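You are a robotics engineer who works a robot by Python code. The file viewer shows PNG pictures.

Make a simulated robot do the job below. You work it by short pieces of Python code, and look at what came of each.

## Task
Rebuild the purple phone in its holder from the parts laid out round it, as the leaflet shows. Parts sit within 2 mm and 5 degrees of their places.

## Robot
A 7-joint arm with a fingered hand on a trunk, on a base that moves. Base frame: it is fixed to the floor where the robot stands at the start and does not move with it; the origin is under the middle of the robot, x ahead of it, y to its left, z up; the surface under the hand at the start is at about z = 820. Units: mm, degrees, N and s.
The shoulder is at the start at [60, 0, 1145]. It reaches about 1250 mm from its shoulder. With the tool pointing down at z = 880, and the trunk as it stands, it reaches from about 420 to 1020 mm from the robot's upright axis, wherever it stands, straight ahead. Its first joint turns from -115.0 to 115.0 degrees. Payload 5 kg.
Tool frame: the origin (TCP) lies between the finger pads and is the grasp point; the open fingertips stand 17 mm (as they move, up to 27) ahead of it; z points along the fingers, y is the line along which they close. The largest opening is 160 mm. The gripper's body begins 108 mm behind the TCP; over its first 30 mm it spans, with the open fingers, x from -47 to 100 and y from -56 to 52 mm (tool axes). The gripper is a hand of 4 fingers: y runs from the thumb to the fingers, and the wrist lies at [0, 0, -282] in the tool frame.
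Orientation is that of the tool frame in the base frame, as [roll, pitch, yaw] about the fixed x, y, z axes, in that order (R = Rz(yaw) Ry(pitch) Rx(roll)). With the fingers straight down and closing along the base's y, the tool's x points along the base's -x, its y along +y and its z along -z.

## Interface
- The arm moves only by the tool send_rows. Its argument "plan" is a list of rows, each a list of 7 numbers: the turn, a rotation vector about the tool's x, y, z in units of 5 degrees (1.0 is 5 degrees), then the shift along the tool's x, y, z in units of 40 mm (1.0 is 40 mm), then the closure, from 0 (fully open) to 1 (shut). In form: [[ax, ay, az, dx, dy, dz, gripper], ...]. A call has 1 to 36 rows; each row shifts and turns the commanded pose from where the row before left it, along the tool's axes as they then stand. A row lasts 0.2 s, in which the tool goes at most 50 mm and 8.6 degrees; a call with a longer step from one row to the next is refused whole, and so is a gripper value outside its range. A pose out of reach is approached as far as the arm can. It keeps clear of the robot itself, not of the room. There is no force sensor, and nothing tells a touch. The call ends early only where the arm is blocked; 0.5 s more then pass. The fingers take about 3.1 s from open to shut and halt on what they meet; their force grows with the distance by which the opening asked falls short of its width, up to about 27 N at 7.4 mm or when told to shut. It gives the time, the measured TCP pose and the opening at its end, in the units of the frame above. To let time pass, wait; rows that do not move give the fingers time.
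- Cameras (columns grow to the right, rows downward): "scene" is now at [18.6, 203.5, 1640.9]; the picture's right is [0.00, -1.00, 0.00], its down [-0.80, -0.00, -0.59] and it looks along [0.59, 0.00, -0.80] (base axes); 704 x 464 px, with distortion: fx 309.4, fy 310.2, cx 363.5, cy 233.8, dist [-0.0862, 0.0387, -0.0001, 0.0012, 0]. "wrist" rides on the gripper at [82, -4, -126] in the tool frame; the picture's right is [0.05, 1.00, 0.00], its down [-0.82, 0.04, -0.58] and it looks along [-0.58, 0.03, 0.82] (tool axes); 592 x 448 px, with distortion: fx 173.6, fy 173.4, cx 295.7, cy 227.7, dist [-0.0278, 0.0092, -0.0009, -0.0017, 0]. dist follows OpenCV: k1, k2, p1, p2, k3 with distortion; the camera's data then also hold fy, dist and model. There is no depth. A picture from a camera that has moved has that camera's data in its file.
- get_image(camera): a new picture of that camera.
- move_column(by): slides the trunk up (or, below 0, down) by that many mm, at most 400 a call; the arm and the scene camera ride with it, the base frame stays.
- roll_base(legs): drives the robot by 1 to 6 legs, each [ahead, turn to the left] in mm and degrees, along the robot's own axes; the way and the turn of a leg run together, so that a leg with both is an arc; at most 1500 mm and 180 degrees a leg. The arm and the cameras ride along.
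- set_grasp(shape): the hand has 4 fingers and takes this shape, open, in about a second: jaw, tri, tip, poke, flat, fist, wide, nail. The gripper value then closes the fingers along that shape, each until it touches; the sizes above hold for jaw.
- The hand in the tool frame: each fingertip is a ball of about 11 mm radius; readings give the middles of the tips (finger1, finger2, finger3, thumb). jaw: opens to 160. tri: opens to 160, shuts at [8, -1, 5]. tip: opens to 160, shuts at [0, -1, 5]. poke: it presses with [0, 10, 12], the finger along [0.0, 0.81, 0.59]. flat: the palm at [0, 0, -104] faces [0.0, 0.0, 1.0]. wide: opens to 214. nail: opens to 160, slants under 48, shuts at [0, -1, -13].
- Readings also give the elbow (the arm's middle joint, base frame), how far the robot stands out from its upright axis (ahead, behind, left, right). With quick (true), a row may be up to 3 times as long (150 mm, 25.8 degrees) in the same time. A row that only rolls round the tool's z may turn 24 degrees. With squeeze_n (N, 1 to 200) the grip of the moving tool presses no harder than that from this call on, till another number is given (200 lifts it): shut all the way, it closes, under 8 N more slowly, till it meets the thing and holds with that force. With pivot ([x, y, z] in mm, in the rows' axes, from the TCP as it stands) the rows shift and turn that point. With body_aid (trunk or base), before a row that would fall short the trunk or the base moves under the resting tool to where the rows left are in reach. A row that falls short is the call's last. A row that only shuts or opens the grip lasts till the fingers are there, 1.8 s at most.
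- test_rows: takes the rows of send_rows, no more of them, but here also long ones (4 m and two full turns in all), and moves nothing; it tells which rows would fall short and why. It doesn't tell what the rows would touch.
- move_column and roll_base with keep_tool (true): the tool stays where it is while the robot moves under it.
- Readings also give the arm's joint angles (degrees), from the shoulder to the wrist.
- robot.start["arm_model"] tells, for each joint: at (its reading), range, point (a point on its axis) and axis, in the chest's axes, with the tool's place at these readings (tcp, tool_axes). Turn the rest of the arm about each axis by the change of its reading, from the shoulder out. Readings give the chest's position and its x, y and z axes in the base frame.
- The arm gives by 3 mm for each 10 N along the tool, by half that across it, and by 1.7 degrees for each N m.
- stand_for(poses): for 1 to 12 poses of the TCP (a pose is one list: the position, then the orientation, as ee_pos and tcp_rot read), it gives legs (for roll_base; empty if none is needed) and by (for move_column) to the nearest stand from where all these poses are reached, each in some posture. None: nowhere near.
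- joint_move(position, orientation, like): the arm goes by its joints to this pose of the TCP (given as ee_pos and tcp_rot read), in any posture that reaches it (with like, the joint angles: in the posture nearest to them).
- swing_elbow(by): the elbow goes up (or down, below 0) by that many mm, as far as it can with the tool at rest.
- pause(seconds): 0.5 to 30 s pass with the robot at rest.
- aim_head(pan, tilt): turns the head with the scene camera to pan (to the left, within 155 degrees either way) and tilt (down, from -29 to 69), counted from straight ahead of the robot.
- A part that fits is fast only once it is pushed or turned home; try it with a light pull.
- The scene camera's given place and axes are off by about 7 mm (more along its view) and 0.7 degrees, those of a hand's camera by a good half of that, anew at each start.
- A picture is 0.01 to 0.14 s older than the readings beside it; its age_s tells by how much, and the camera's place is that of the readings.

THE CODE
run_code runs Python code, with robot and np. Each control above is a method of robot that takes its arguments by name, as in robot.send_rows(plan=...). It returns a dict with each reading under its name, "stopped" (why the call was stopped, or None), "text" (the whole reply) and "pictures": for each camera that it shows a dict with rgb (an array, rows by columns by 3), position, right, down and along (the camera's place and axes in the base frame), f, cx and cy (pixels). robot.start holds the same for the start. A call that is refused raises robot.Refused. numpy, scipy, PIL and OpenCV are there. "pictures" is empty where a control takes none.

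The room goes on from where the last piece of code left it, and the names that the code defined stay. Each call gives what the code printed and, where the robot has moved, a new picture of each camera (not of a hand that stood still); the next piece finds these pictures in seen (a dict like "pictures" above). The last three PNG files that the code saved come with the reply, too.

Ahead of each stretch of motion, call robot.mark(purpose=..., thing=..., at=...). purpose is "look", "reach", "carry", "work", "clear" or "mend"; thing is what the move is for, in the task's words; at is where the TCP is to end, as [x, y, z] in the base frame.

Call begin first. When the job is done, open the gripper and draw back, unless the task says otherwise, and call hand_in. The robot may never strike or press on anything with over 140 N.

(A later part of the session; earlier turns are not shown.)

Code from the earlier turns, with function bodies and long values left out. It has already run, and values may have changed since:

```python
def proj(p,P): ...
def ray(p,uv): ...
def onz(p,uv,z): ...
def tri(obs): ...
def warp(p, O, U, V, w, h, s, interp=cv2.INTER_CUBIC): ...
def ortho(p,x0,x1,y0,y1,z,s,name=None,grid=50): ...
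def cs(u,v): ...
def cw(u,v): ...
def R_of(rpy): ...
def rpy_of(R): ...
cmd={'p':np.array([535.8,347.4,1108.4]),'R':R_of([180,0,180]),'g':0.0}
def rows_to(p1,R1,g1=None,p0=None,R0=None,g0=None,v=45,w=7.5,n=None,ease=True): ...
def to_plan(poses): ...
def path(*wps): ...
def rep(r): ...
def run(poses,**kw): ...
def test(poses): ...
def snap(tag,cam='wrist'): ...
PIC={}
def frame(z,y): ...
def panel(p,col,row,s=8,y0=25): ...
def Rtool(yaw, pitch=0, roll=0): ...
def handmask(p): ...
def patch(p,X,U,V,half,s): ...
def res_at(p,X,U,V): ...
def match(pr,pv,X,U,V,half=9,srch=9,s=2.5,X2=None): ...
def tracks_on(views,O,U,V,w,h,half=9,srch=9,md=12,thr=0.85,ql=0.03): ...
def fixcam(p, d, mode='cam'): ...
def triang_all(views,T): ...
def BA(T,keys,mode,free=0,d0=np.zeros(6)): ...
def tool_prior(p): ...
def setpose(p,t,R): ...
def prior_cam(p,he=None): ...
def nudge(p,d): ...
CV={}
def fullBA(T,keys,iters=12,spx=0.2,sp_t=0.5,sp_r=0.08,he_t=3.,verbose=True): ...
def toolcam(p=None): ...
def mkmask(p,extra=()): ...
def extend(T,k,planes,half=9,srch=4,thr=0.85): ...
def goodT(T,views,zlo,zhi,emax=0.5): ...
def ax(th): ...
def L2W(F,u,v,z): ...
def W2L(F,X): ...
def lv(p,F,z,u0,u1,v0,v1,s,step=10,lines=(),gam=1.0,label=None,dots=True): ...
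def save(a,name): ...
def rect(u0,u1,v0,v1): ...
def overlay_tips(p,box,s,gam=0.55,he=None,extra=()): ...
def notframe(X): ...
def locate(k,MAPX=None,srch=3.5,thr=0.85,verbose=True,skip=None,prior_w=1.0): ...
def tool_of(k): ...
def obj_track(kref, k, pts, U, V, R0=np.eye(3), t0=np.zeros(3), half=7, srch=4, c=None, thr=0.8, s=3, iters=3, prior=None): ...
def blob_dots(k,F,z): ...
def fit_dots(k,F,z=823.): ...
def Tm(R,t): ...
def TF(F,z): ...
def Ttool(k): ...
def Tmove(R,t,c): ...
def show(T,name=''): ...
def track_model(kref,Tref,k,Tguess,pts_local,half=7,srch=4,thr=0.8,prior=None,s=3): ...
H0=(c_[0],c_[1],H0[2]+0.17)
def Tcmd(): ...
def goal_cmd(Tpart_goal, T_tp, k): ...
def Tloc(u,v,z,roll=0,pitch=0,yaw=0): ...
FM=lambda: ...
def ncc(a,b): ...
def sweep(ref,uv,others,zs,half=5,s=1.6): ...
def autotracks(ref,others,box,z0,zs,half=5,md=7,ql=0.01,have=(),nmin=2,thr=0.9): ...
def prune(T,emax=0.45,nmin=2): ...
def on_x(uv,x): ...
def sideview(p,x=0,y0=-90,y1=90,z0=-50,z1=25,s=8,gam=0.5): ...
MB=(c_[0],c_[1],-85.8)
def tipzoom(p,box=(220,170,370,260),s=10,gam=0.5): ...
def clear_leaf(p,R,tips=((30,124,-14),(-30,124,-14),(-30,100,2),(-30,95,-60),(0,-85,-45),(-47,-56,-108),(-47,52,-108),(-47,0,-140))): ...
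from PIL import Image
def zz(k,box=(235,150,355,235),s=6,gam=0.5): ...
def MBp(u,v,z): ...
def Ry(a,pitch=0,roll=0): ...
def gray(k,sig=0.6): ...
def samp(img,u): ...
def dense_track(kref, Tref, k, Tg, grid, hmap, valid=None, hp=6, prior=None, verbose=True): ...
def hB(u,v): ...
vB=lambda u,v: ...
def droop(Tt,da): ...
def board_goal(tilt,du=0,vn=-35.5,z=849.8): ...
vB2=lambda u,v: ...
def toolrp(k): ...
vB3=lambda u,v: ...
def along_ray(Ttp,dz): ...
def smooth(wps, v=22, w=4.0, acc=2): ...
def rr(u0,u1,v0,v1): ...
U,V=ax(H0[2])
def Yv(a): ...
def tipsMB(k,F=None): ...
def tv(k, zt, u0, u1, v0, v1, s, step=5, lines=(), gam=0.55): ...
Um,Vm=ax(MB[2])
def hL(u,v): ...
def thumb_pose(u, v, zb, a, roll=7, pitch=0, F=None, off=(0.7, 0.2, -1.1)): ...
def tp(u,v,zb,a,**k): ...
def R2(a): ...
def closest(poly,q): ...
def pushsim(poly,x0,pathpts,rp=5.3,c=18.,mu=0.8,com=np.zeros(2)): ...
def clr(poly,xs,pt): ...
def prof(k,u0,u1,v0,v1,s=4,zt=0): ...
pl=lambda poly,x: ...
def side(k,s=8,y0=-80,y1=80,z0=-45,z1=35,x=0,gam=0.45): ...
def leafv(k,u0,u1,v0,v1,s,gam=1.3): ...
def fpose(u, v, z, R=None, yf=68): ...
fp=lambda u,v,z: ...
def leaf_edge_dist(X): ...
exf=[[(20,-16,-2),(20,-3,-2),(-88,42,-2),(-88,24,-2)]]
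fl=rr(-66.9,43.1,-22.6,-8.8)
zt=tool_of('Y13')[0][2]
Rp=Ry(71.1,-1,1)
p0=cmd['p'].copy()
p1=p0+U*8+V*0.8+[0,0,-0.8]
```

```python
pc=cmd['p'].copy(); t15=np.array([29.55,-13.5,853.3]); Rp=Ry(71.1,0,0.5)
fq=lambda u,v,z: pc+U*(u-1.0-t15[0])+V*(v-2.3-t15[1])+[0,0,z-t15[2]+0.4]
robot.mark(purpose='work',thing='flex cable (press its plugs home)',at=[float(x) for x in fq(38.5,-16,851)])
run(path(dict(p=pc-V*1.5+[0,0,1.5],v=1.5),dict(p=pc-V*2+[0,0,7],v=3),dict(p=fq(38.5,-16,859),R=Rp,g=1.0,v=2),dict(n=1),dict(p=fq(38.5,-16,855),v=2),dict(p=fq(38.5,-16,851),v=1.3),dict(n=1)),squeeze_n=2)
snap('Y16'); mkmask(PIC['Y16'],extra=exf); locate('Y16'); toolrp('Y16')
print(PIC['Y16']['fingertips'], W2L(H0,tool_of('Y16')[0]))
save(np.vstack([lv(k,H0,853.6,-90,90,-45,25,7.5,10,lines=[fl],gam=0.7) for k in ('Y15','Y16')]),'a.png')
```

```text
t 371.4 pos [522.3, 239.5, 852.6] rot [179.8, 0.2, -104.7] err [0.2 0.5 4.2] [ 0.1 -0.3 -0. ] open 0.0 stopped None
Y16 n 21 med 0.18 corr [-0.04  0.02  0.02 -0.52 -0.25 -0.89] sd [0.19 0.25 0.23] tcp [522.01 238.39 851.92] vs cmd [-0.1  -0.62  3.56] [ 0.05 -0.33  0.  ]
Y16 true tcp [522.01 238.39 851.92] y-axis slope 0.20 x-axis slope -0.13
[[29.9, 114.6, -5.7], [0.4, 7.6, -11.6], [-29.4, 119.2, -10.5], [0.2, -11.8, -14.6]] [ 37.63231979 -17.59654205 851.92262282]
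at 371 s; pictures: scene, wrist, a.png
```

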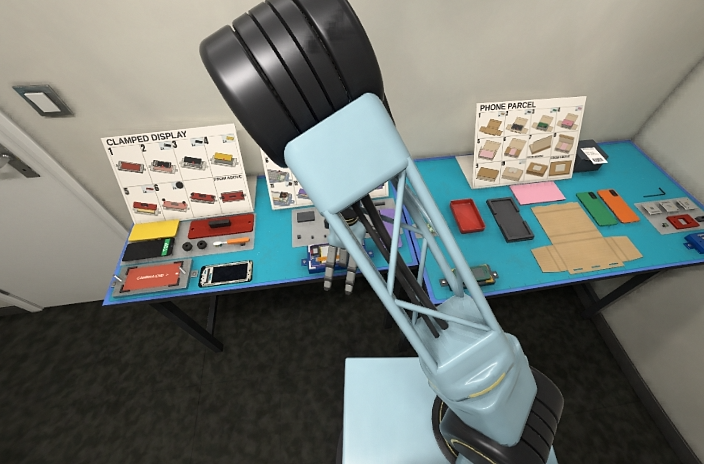

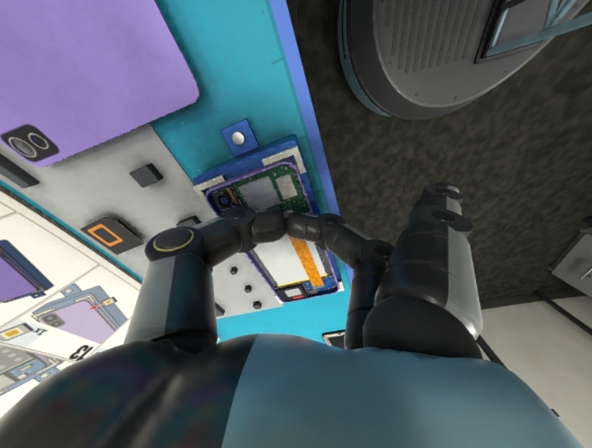

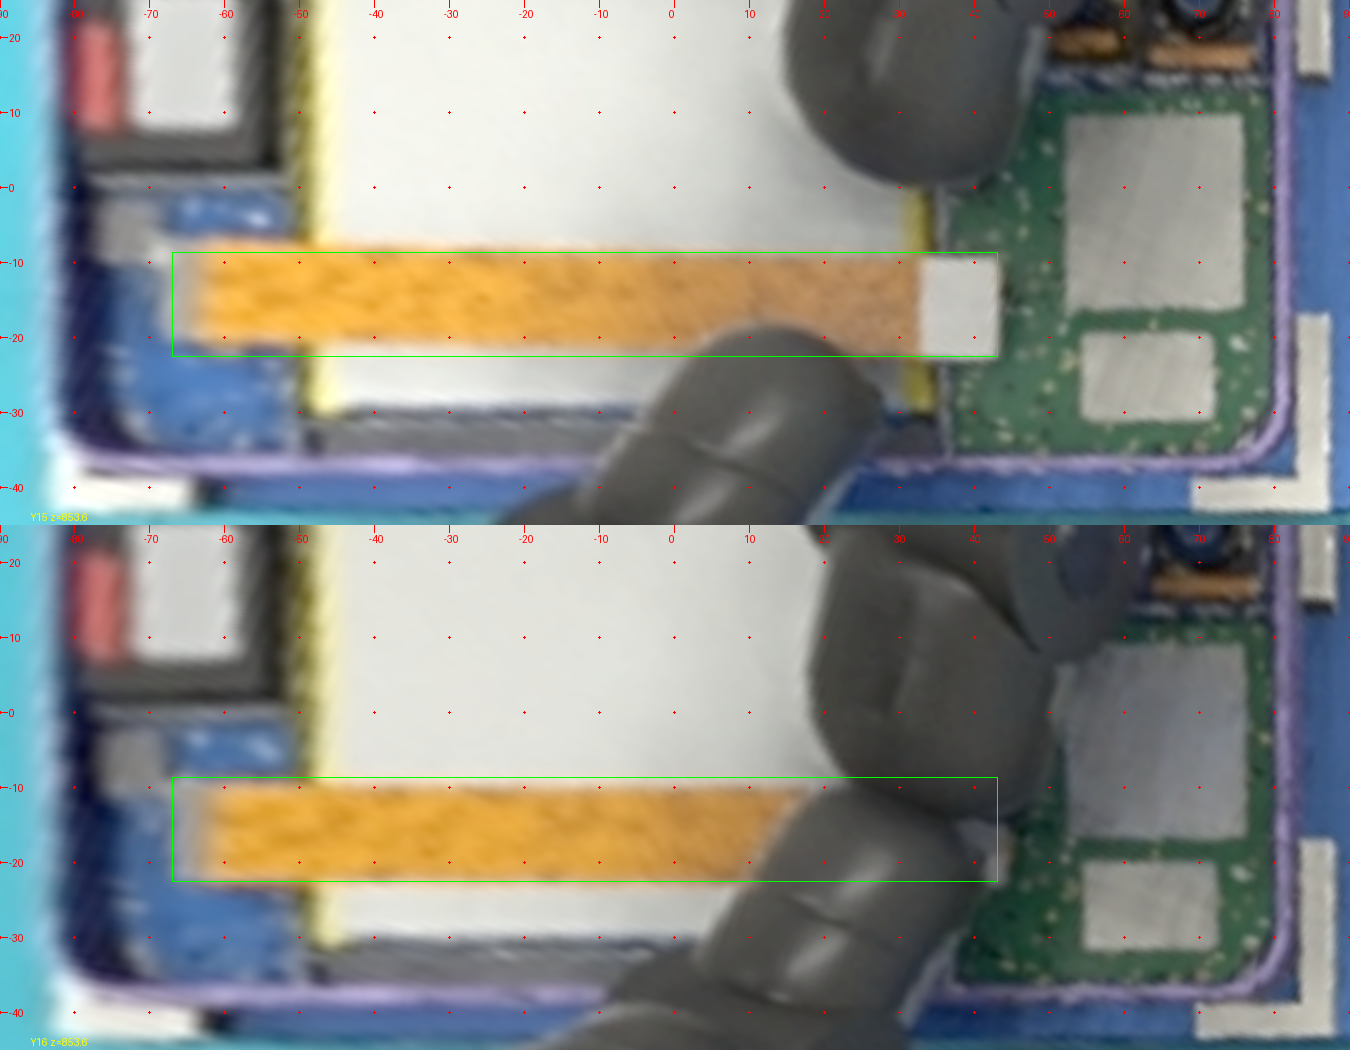

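```python
R=cmd['R']
ps=[(fq(38.5,-16,z),R,1.0) for z in (849.7,849.7)]
run(ps,squeeze_n=2)
ps=smooth([(fq(38,-16,858),R,1.0),(fq(20,-16,864),R,1.0),(fq(-50,-15.5,864),R,1.0),(fq(-63.5,-15.5,858),R,1.0)],v=20)+[(fq(-63.5,-15.5,z),R,1.0) for z in (856,854,852.5,851,849.7,849.7)]
run(ps,squeeze_n=2)
snap('Y17'); mkmask(PIC['Y17']); locate('Y17'); toolrp('Y17')
print(PIC['Y17']['fingertips'], W2L(H0,tool_of('Y17')[0]))
save(lv('Y17',H0,853,-90,90,-45,45,7.5,10,lines=[fl],gam=0.7),'a.png')
save(np.vstack([leafv(k,-210,-40,-115,-25,7,gam=1.2) for k in ('X4','X1')]),'b.png')
```

```text
t 371.9 pos [522.6, 239.5, 852.1] rot [179.8, 0.2, -104.8] err [0.5 0.5 5. ] [ 0.1 -0.3 -0.1] open 0.0 stopped None
t 374.8 pos [508.0, 342.1, 851.5] rot [179.8, 0.2, -104.7] err [0.2 2.1 4.4] [ 0.1 -0.3 -0. ] open 0.0 stopped None
Y17 n 31 med 0.29 corr [-0.07  0.02  0.17  0.3  -1.17  0.09] sd [0.18 0.21 0.24] tcp [507.28 339.92 851.51] vs cmd [-0.48 -0.07  4.45] [ 0.03 -0.32  0.15]
Y17 true tcp [507.28 339.92 851.51] y-axis slope 0.20 x-axis slope -0.11
[[29.9, 114.6, -5.7], [-0.4, 8.0, -12.2], [-29.4, 119.2, -10.5], [0.6, -11.1, -14.4]] [-64.96410167 -17.39612004 851.51298677]
at 375 s; pictures: scene, wrist, a.png, b.png
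```

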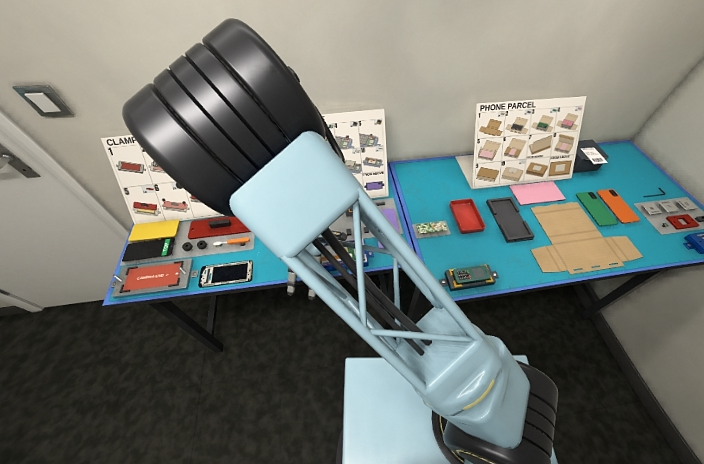

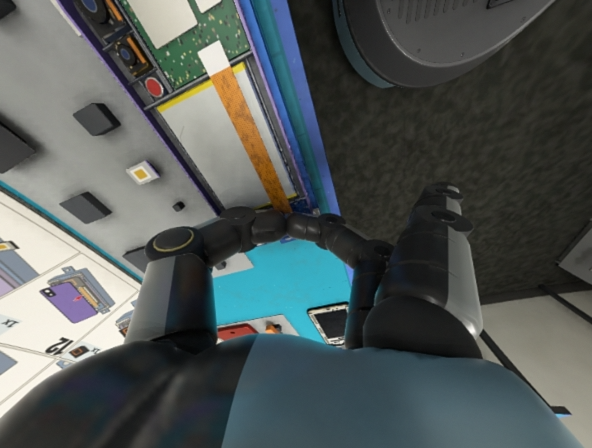

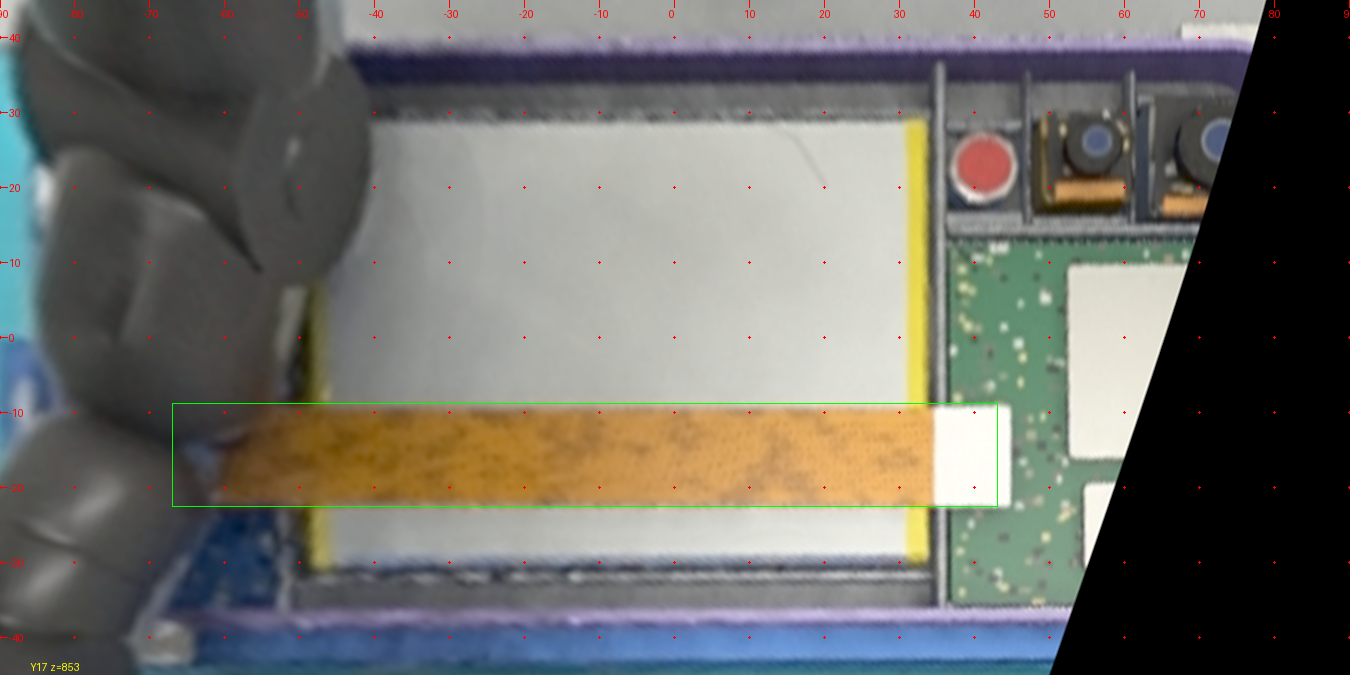

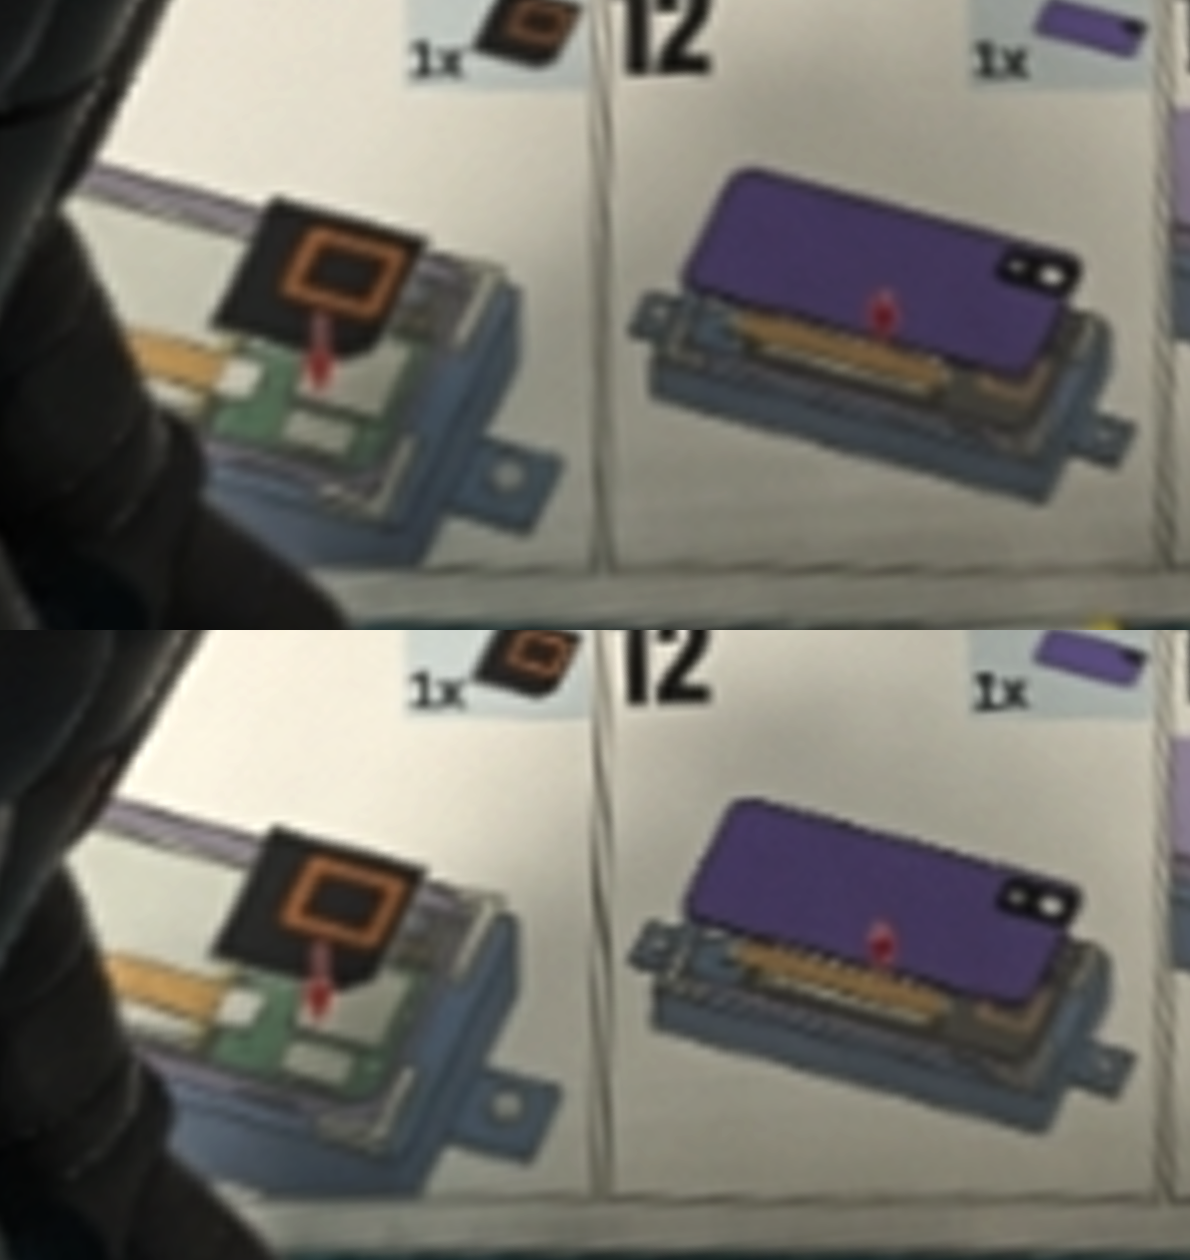

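```python
Rc_=Ry(6.5,0,1)
pcg=MBp(67.4,6.8,827.5)+Rc_[:,1]*2.0+np.array([0.8,-0.3,-1.6])
robot.mark(purpose='reach',thing='coil plate',at=[float(x) for x in pcg])
p0=cmd['p'].copy(); R=cmd['R']
wps=[(p0+[0,0,14],R,1.0),(p0+Vm*20+Um*12+[0,0,32],Ry(62,0,0.5),0.95),(pcg-Vm*50-Um*30+[0,0,50],Ry(20,0,1),0.76),(pcg-Vm*4+[0,0,24],Rc_,0.73),(pcg+[0,0,13],Rc_,0.73)]
ps=smooth(wps,v=20,w=5); print(len(ps), min(min(clear_leaf(p,R)) for p,R,g in ps))
run(ps,squeeze_n=30)
snap('Z1'); mkmask(PIC['Z1']); locate('Z1'); toolrp('Z1')
print(PIC['Z1']['fingertips'], tipsMB('Z1'))
save(tv('Z1',tool_of('Z1')[0][2]-830.6,-50,50,-40,40,10),'b.png')
```

```text
17 28.8
t 378.8 pos [721.8, 241.6, 839.8] rot [179.2, 0.0, -169.5] err [-0.5  0.3  0.9] [-0.2 -0.  -0.2] open 40.6 stopped None
Z1 n 38 med 0.28 corr [-0.02  0.09  0.12  0.49 -0.2  -0.48] sd [0.13 0.08 0.07] tcp [721.37 241.56 839.74] vs cmd [-0.89  0.23  0.81] [-0.23  0.12 -0.12]
Z1 true tcp [721.37 241.56 839.74] y-axis slope 0.80 x-axis slope 0.16
[[30.3, 124.3, -15.4], [-0.1, 31.6, -11.0], [-29.4, 124.5, -15.5], [-0.1, -33.7, -13.3]] [array([-54.5, -37.4, 857. ]), array([ 34.2,   3.1, 851.2]), array([-61.3,  21.9, 856.9]), array([ 99.1,  10.4, 852.6])]
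at 379 s; pictures: scene, wrist, b.png
```

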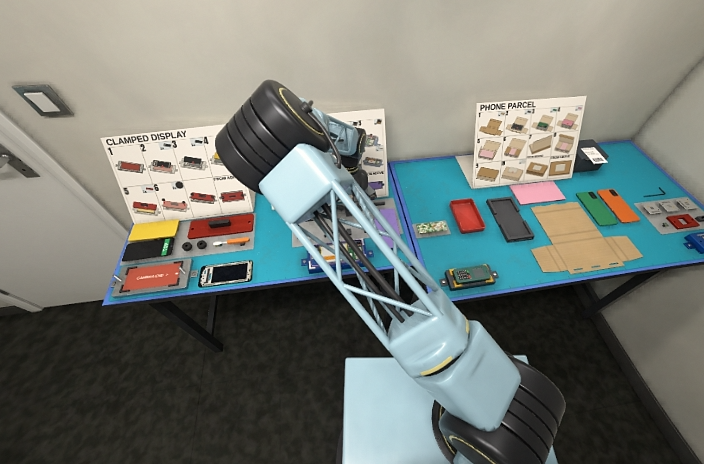

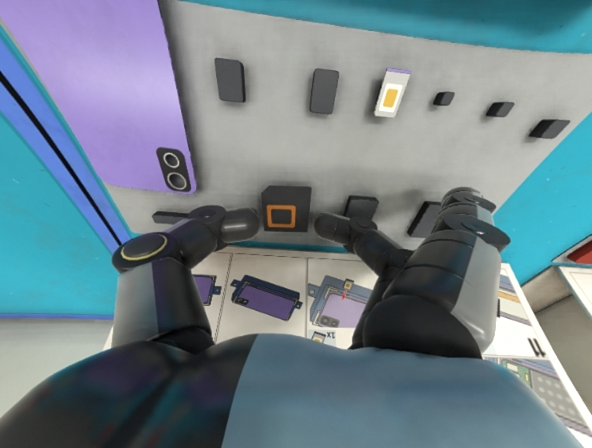

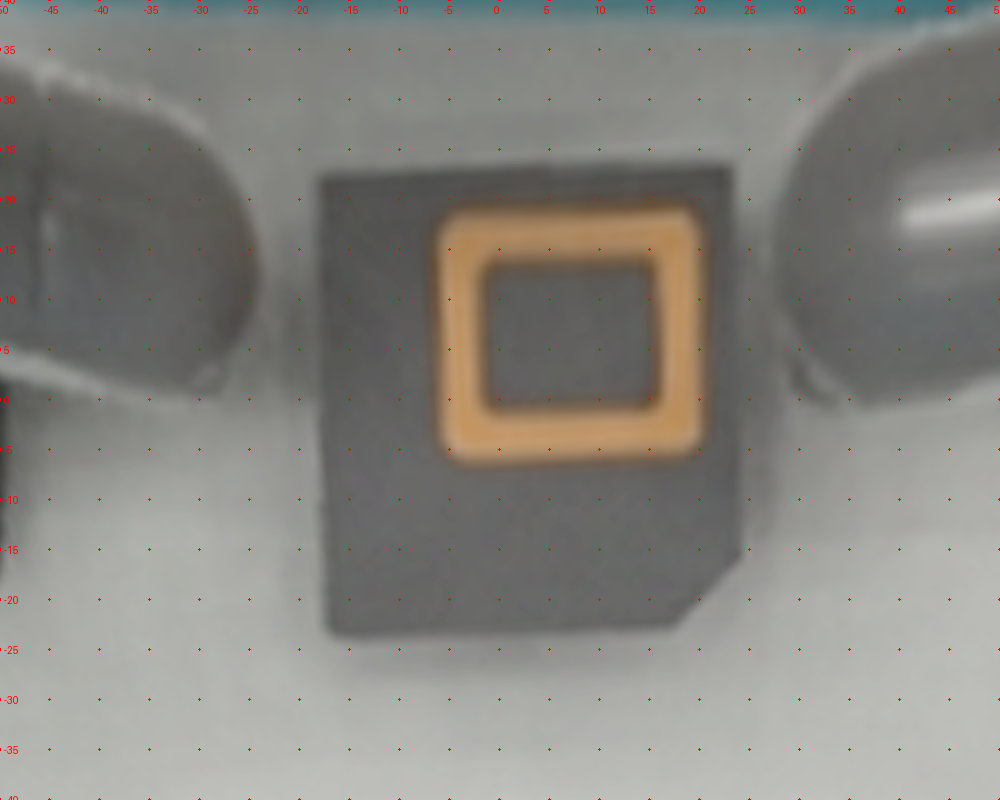

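```python
R=Ry(8.0,0,1); p1=cmd['p']-cmd['R'][:,1]*1.7; p1[2]=826.5
run(path(dict(p=p1+[0,0,6],R=R,v=4),dict(p=p1,v=2),dict(n=1)))
snap('Z2'); mkmask(PIC['Z2']); locate('Z2'); toolrp('Z2'); print(PIC['Z2']['fingertips'])
run([(p1,R,1.0)],squeeze_n=1.2)
snap('Z3'); mkmask(PIC['Z3']); locate('Z3'); toolrp('Z3'); print(PIC['Z3']['fingertips'])
save(np.hstack([tv(k,-2.7,-35,40,-35,35,9) for k in ('Z2','Z3')]),'b.png')
```

```text
t 380.2 pos [723.2, 240.9, 826.5] rot [179.3, -0.1, -167.7] err [0.6 1.2 0. ] [-0.3  0.   0.1] open 40.9 stopped None
Z2 n 33 med 0.23 corr [-0.01  0.06  0.13  0.23 -1.36  0.51] sd [0.11 0.08 0.08] tcp [722.49 240.72 828.08] vs cmd [-0.09  1.07  1.58] [-0.25  0.13  0.21]
Z2 true tcp [722.49 240.72 828.08] y-axis slope 0.78 x-axis slope 0.18
[[30.3, 124.3, -15.4], [-0.1, 31.6, -11.0], [-29.4, 124.5, -15.5], [-0.1, -33.7, -13.3]]
t 381.5 pos [723.2, 241.1, 827.0] rot [179.3, -0.1, -167.7] err [0.6 1.4 0.5] [-0.3  0.   0.1] open 29.4 stopped None
Z3 n 34 med 0.22 corr [ 0.01  0.05  0.14  0.3  -1.44  0.28] sd [0.11 0.08 0.08] tcp [722.54 240.94 828.37] vs cmd [-0.04  1.28  1.87] [-0.22  0.12  0.22]
Z3 true tcp [722.54 240.94 828.37] y-axis slope 0.81 x-axis slope 0.16
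[[30.0, 119.6, -11.7], [0.3, 24.1, -11.4], [-30.6, 121.1, -10.9], [-1.0, -29.2, -14.0]]
at 382 s; pictures: scene, wrist, b.png
```

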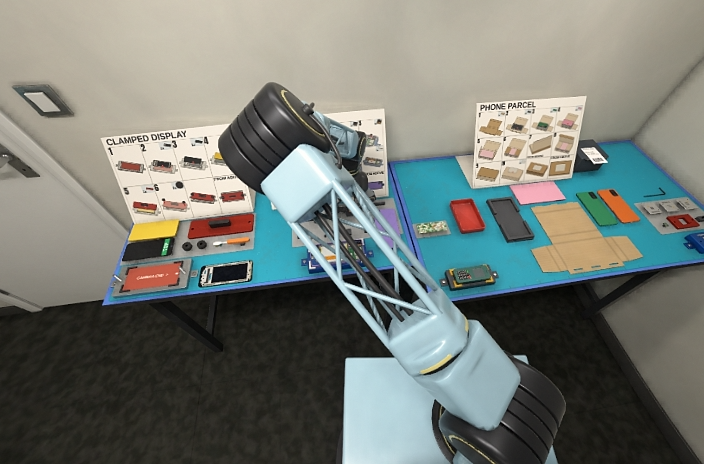

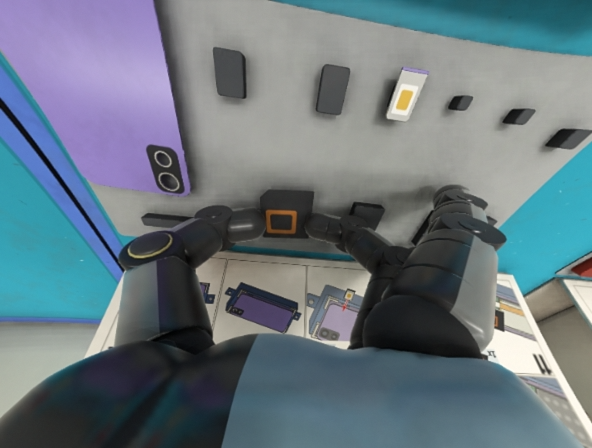

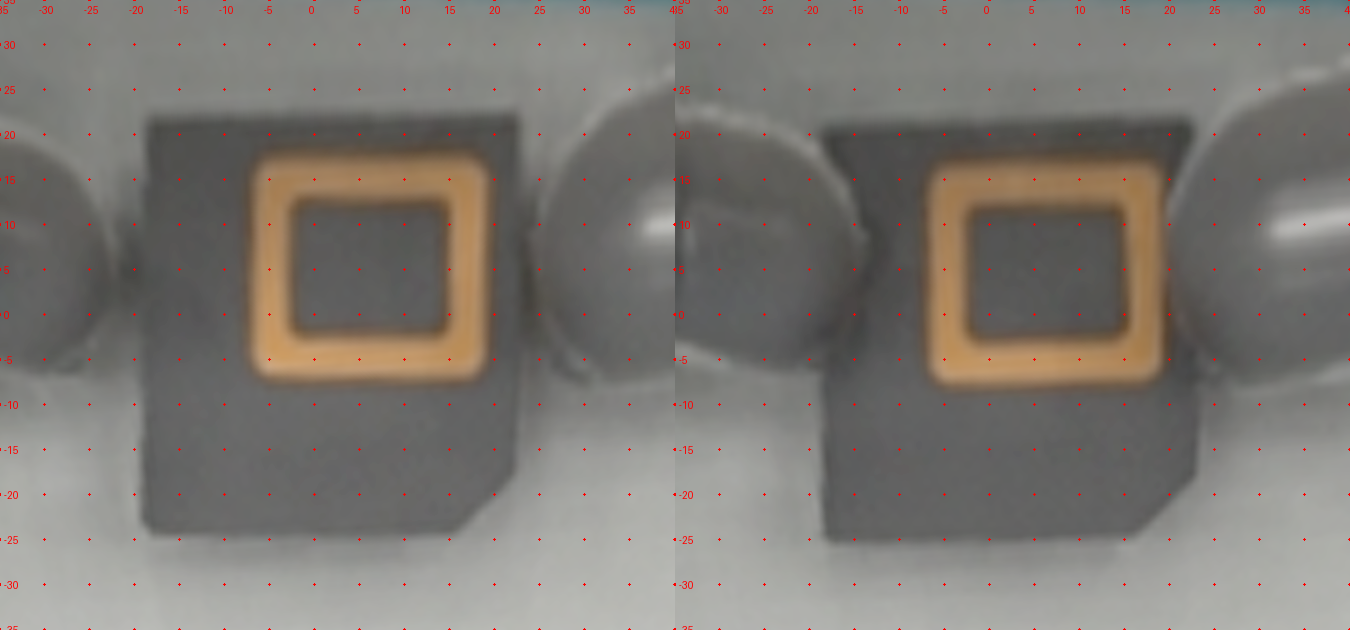

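```python
robot.mark(purpose='carry',thing='coil plate',at=[float(x) for x in L2W(H0,56,-10,855)])
p0=cmd['p'].copy()
r=run(path(dict(p=p0+[0,0,4],v=1.3),dict(p=p0+[-1,0,16],v=4)),squeeze_n=1.2)
exc=[[(-28,-26,-2),(28,-26,-2),(28,22,-2),(-28,22,-2)]]
snap('Z4'); mkmask(PIC['Z4'],extra=exc); locate('Z4'); toolrp('Z4'); print(PIC['Z4']['fingertips'])
save(np.hstack([tv(k,-2.3,-35,40,-35,35,9) for k in ('Z3','Z4')]),'b.png')
```

```text
t 384.0 pos [720.5, 239.8, 843.8] rot [179.3, -0.1, -167.7] err [-1.1  0.1  1.3] [-0.3  0.   0.1] open 24.1 stopped None
Z4 n 37 med 0.2 corr [ 0.03  0.03  0.12  0.41 -0.39  0.06] sd [0.13 0.09 0.09] tcp [721.09 240.17 843.69] vs cmd [-0.48  0.51  1.19] [-0.22  0.09  0.21]
Z4 true tcp [721.09 240.17 843.69] y-axis slope 0.81 x-axis slope 0.14
[[30.3, 118.8, -11.1], [0.0, 20.5, -11.9], [-30.1, 119.0, -9.6], [0.2, -26.1, -14.0]]
at 384 s; pictures: scene, wrist, b.png
```

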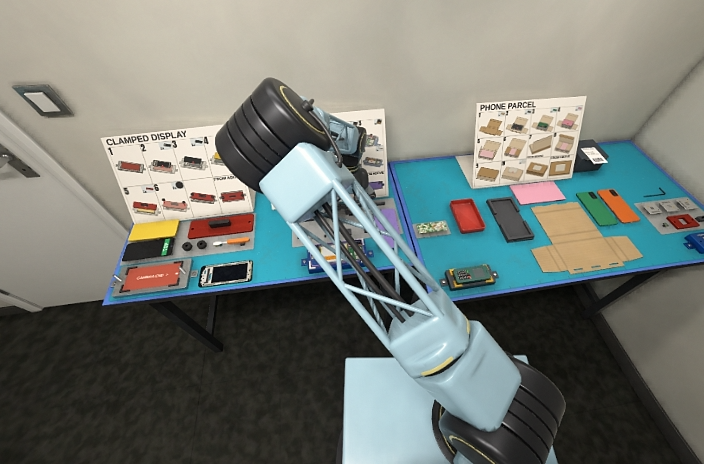

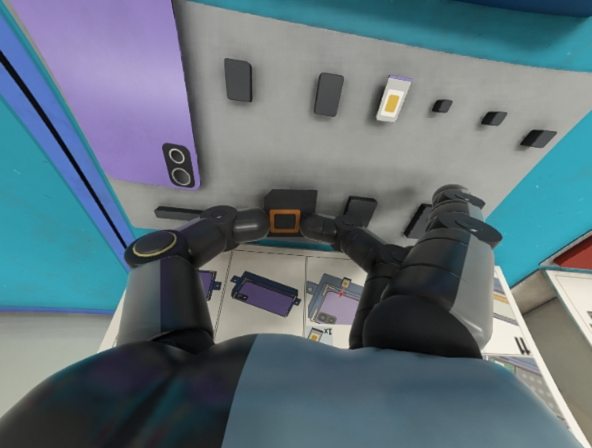

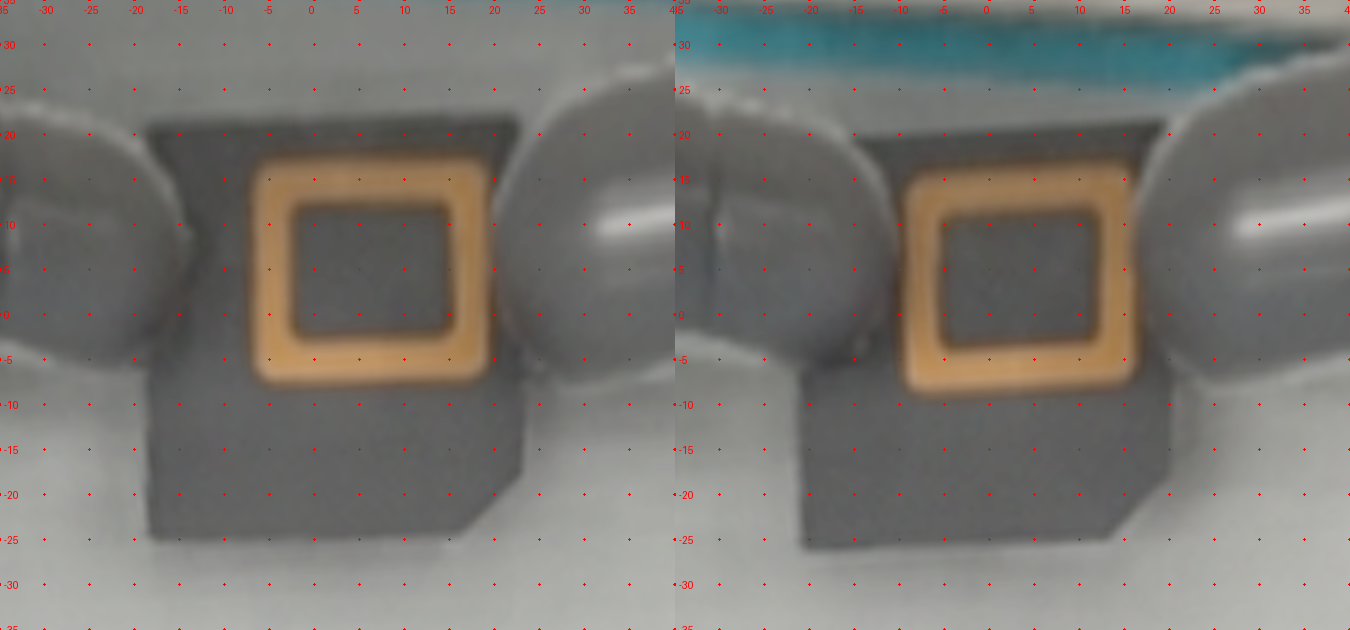

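```python
Rg=Ry(20,0,0.3); pd=MBp(58,-37,823.3)+np.array([0.6,-0.4,-1.3])
robot.mark(purpose='mend',thing='coil plate (set down to grip anew)',at=[float(x) for x in pd])
p0=cmd['p'].copy(); cmd['g']=0.872
ps=smooth([(p0*0.5+pd*0.5+[0,0,7],Ry(14,0,0.6),0.872),(pd+[0,0,10],Rg,0.872),(pd+[0,0,3],Rg,0.872)],v=7,w=2)
r=run(ps,squeeze_n=1.2)
snap('Z5'); mkmask(PIC['Z5'],extra=exc); locate('Z5'); toolrp('Z5'); print(PIC['Z5']['fingertips'])
save(np.hstack([tv(k,-2.3,-35,40,-35,35,9) for k in ('Z4','Z5')]),'b.png')
```

```text
t 387.0 pos [677.0, 246.5, 826.7] rot [179.7, 0.0, -155.7] err [-1.1  1.1  1.7] [0.  0.  0.1] open 20.5 stopped None
Z5 n 19 med 0.35 corr [ 0.05  0.03  0.02  0.78 -0.59 -0.63] sd [0.11 0.15 0.11] tcp [677.53 245.37 826.93] vs cmd [-0.53 -0.06  1.93] [0.04 0.02 0.09]
Z5 true tcp [677.53 245.37 826.93] y-axis slope 0.34 x-axis slope 0.01
[[29.6, 123.8, -14.3], [0.0, 20.5, -11.9], [-30.3, 124.7, -15.2], [-0.9, -22.9, -14.1]]
at 387 s; pictures: scene, wrist, b.png
```

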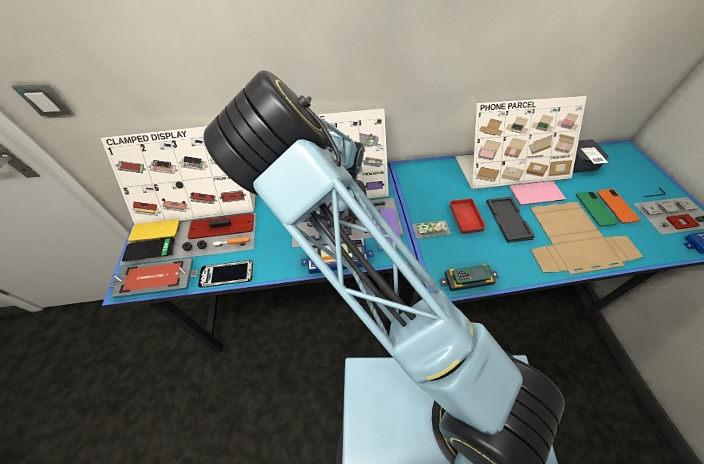

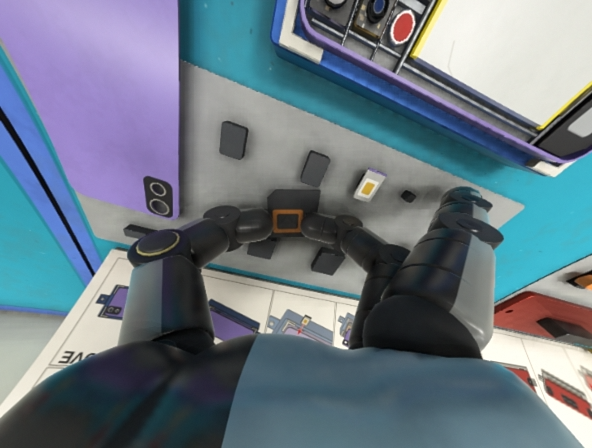

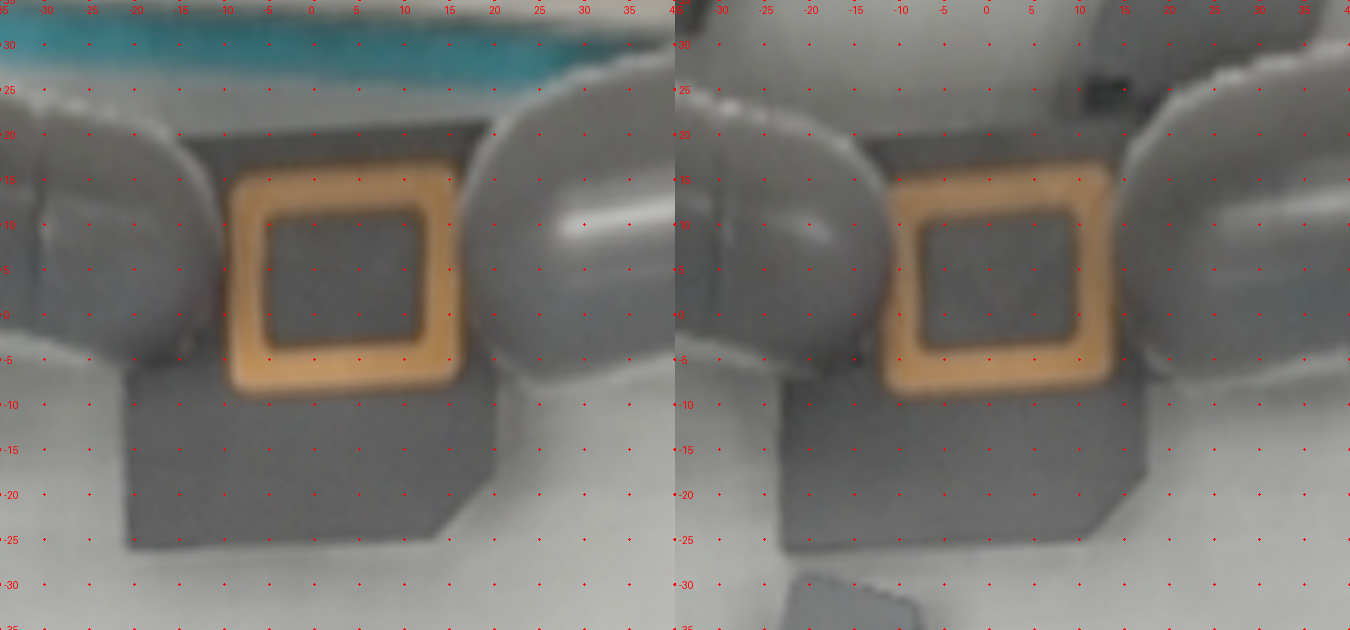

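```python
Rh=Rtool(7.7,0,0.3); g=0.872
pt=L2W(H0,61.4,-9.4,862)+np.array([0.6,-0.3,-1.6])
robot.mark(purpose='carry',thing='coil plate',at=[float(x) for x in pt+[0,0,-8]])
p0=cmd['p'].copy()
wps=[(p0+[-2,0,16],Ry(20,0,0.3),g),(p0-Vm*20+[0,0,42],Ry(17,0,0.3),g),(pt+Vm*50+[0,0,16],Ry(8,0,0.3),g),(pt+Vm*6+[0,0,7],Rh,g),(pt,Rh,g)]
ps=smooth(wps,v=10,w=2,acc=3); print(len(ps))
print([tuple(np.round(W2L(H0,p+R@np.array([30,124,-4.])))) for p,R,g in ps[:14]])
r=run(ps,squeeze_n=1.2)
snap('Z6'); mkmask(PIC['Z6'],extra=exc); locate('Z6'); toolrp('Z6'); print(PIC['Z6']['fingertips'],W2L(H0,tool_of('Z6')[0]))
save(np.hstack([tv(k,-2.3,-35,40,-35,35,9) for k in ('Z5','Z6')]),'b.png')
zt=tool_of('Z6')[0][2]
cp=rr(58.1-20.65,58.1+20.65,-11.5-23.1,-11.5+23.1)
save(np.hstack([lv('Z6',H0,z,20,95,-50,45,8.5,5,lines=[cp,rr(-80.3,80.3,-36.3,36.3)],gam=0.6) for z in (853.5,zt+1.2)]),'a.png')
```

```text
22
[(np.float64(-58.0), np.float64(75.0), np.float64(832.0)), (np.float64(-58.0), np.float64(75.0), np.float64(837.0)), (np.float64(-58.0), np.float64(74.0), np.float64(844.0)), (np.float64(-59.0), np.float64(71.0), np.float64(853.0)), (np.float64(-60.0), np.float64(68.0), np.float64(863.0)), (np.float64(-62.0), np.float64(63.0), np.float64(870.0)), (np.float64(-63.0), np.float64(59.0), np.float64(873.0)), (np.float64(-63.0), np.float64(53.0), np.float64(875.0)), (np.float64(-62.0), np.float64(47.0), np.float64(876.0)), (np.float64(-61.0), np.float64(39.0), np.float64(878.0)), (np.float64(-59.0), np.float64(32.0), np.float64(879.0)), (np.float64(-57.0), np.float64(24.0), np.float64(880.0)), (np.float64(-56.0), np.float64(16.0), np.float64(881.0)), (np.float64(-56.0), np.float64(9.0), np.float64(881.0))]
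t 391.9 pos [532.8, 217.9, 861.8] rot [179.7, 0.2, -172.4] err [-1.4  2.1  1.4] [ 0.  -0.2 -0.1] open 20.5 stopped None
Z6 n 22 med 0.37 corr [ 0.    0.01 -0.1   0.75 -0.39 -0.17] sd [0.26 0.29 0.24] tcp [533.18 217.62 861.64] vs cmd [-1.    1.86  1.24] [ 0.08 -0.15 -0.13]
Z6 true tcp [533.18 217.62 861.64] y-axis slope 0.36 x-axis slope -0.16
[[29.6, 123.8, -14.3], [0.0, 20.5, -11.9], [-30.3, 124.7, -15.2], [-0.9, -22.9, -14.1]] [ 59.80048042  -9.57188868 861.63551885]
at 392 s; pictures: scene, wrist, b.png, a.png
```

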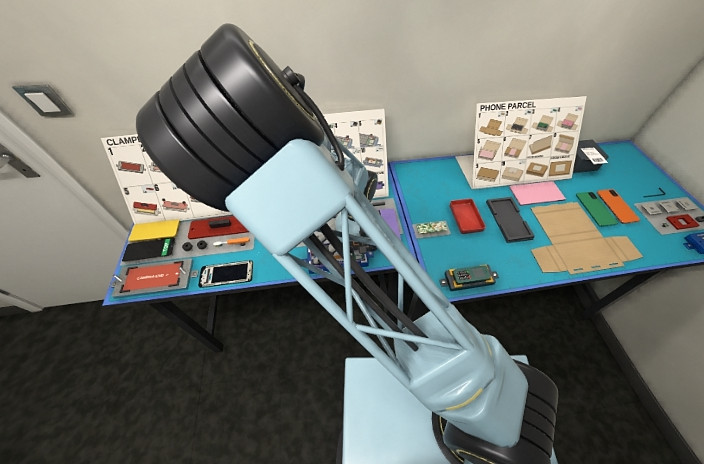

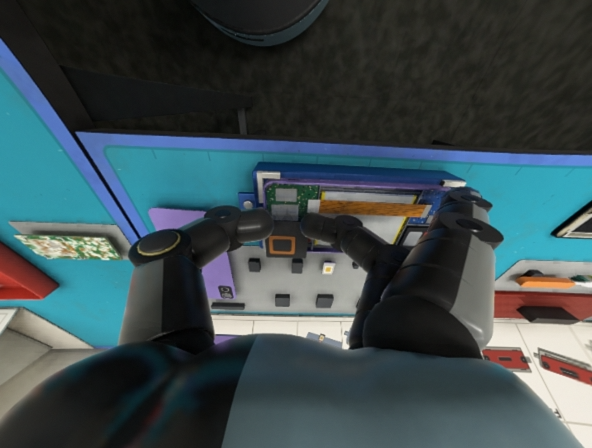

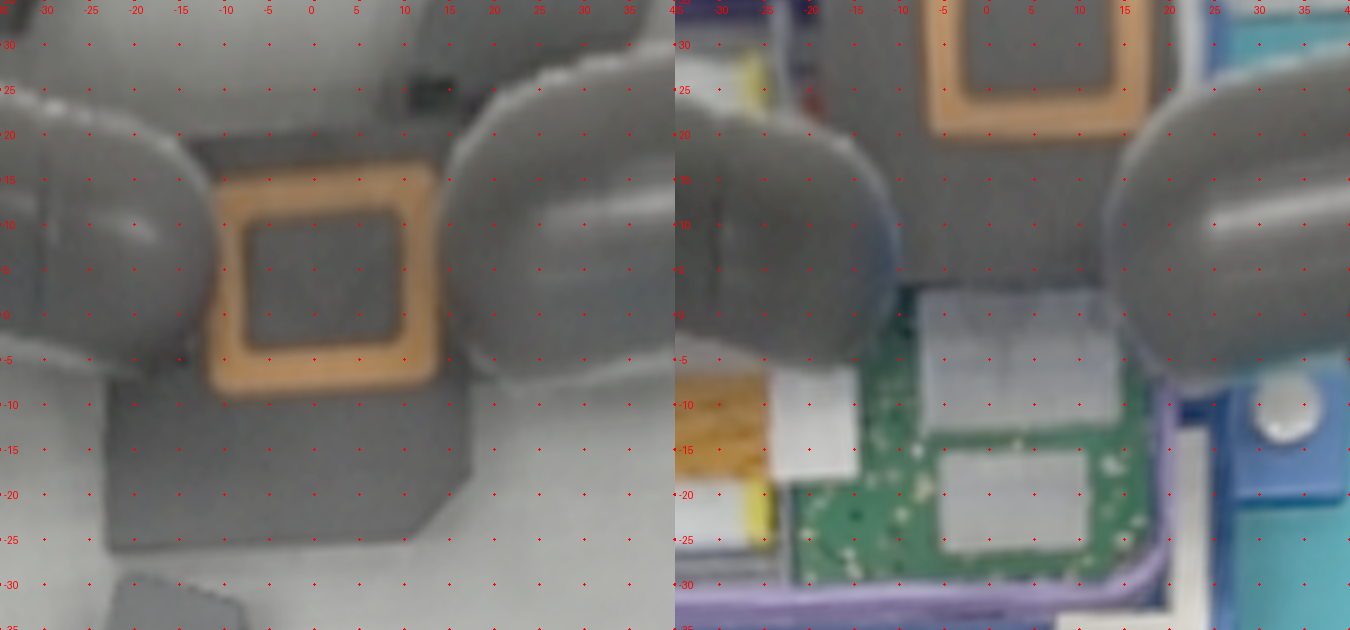

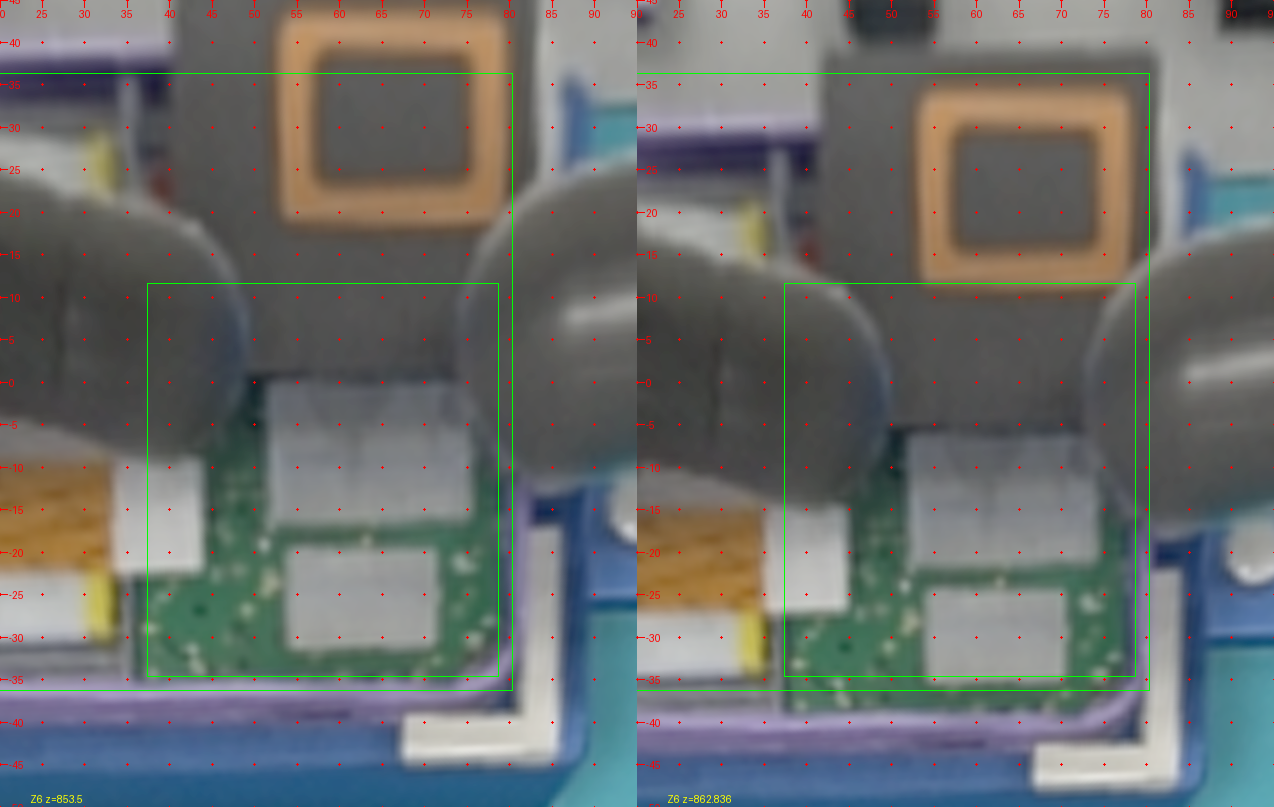

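```python
save(np.hstack([lv('Z6',H0,z,25,100,-20,65,8.5,5,lines=[cp,rr(-80.3,80.3,-36.3,36.3)],gam=0.55) for z in (853.5,856.5)]),'a.png')
print(W2L(H0,CV['Z6']['position']))
sc=seen['scene']; im=Image.fromarray(sc['rgb']).crop((290,220,390,290)).resize((1000,700),Image.BICUBIC); im.save('c.png')
save(lv('Z1',MB,830.6,35,110,-30,45,8.5,5,gam=0.55),'b.png')
```

```text
[ 57.31709554 -88.88873182 987.31113278]
at 392 s; pictures: a.png, c.png, b.png
```

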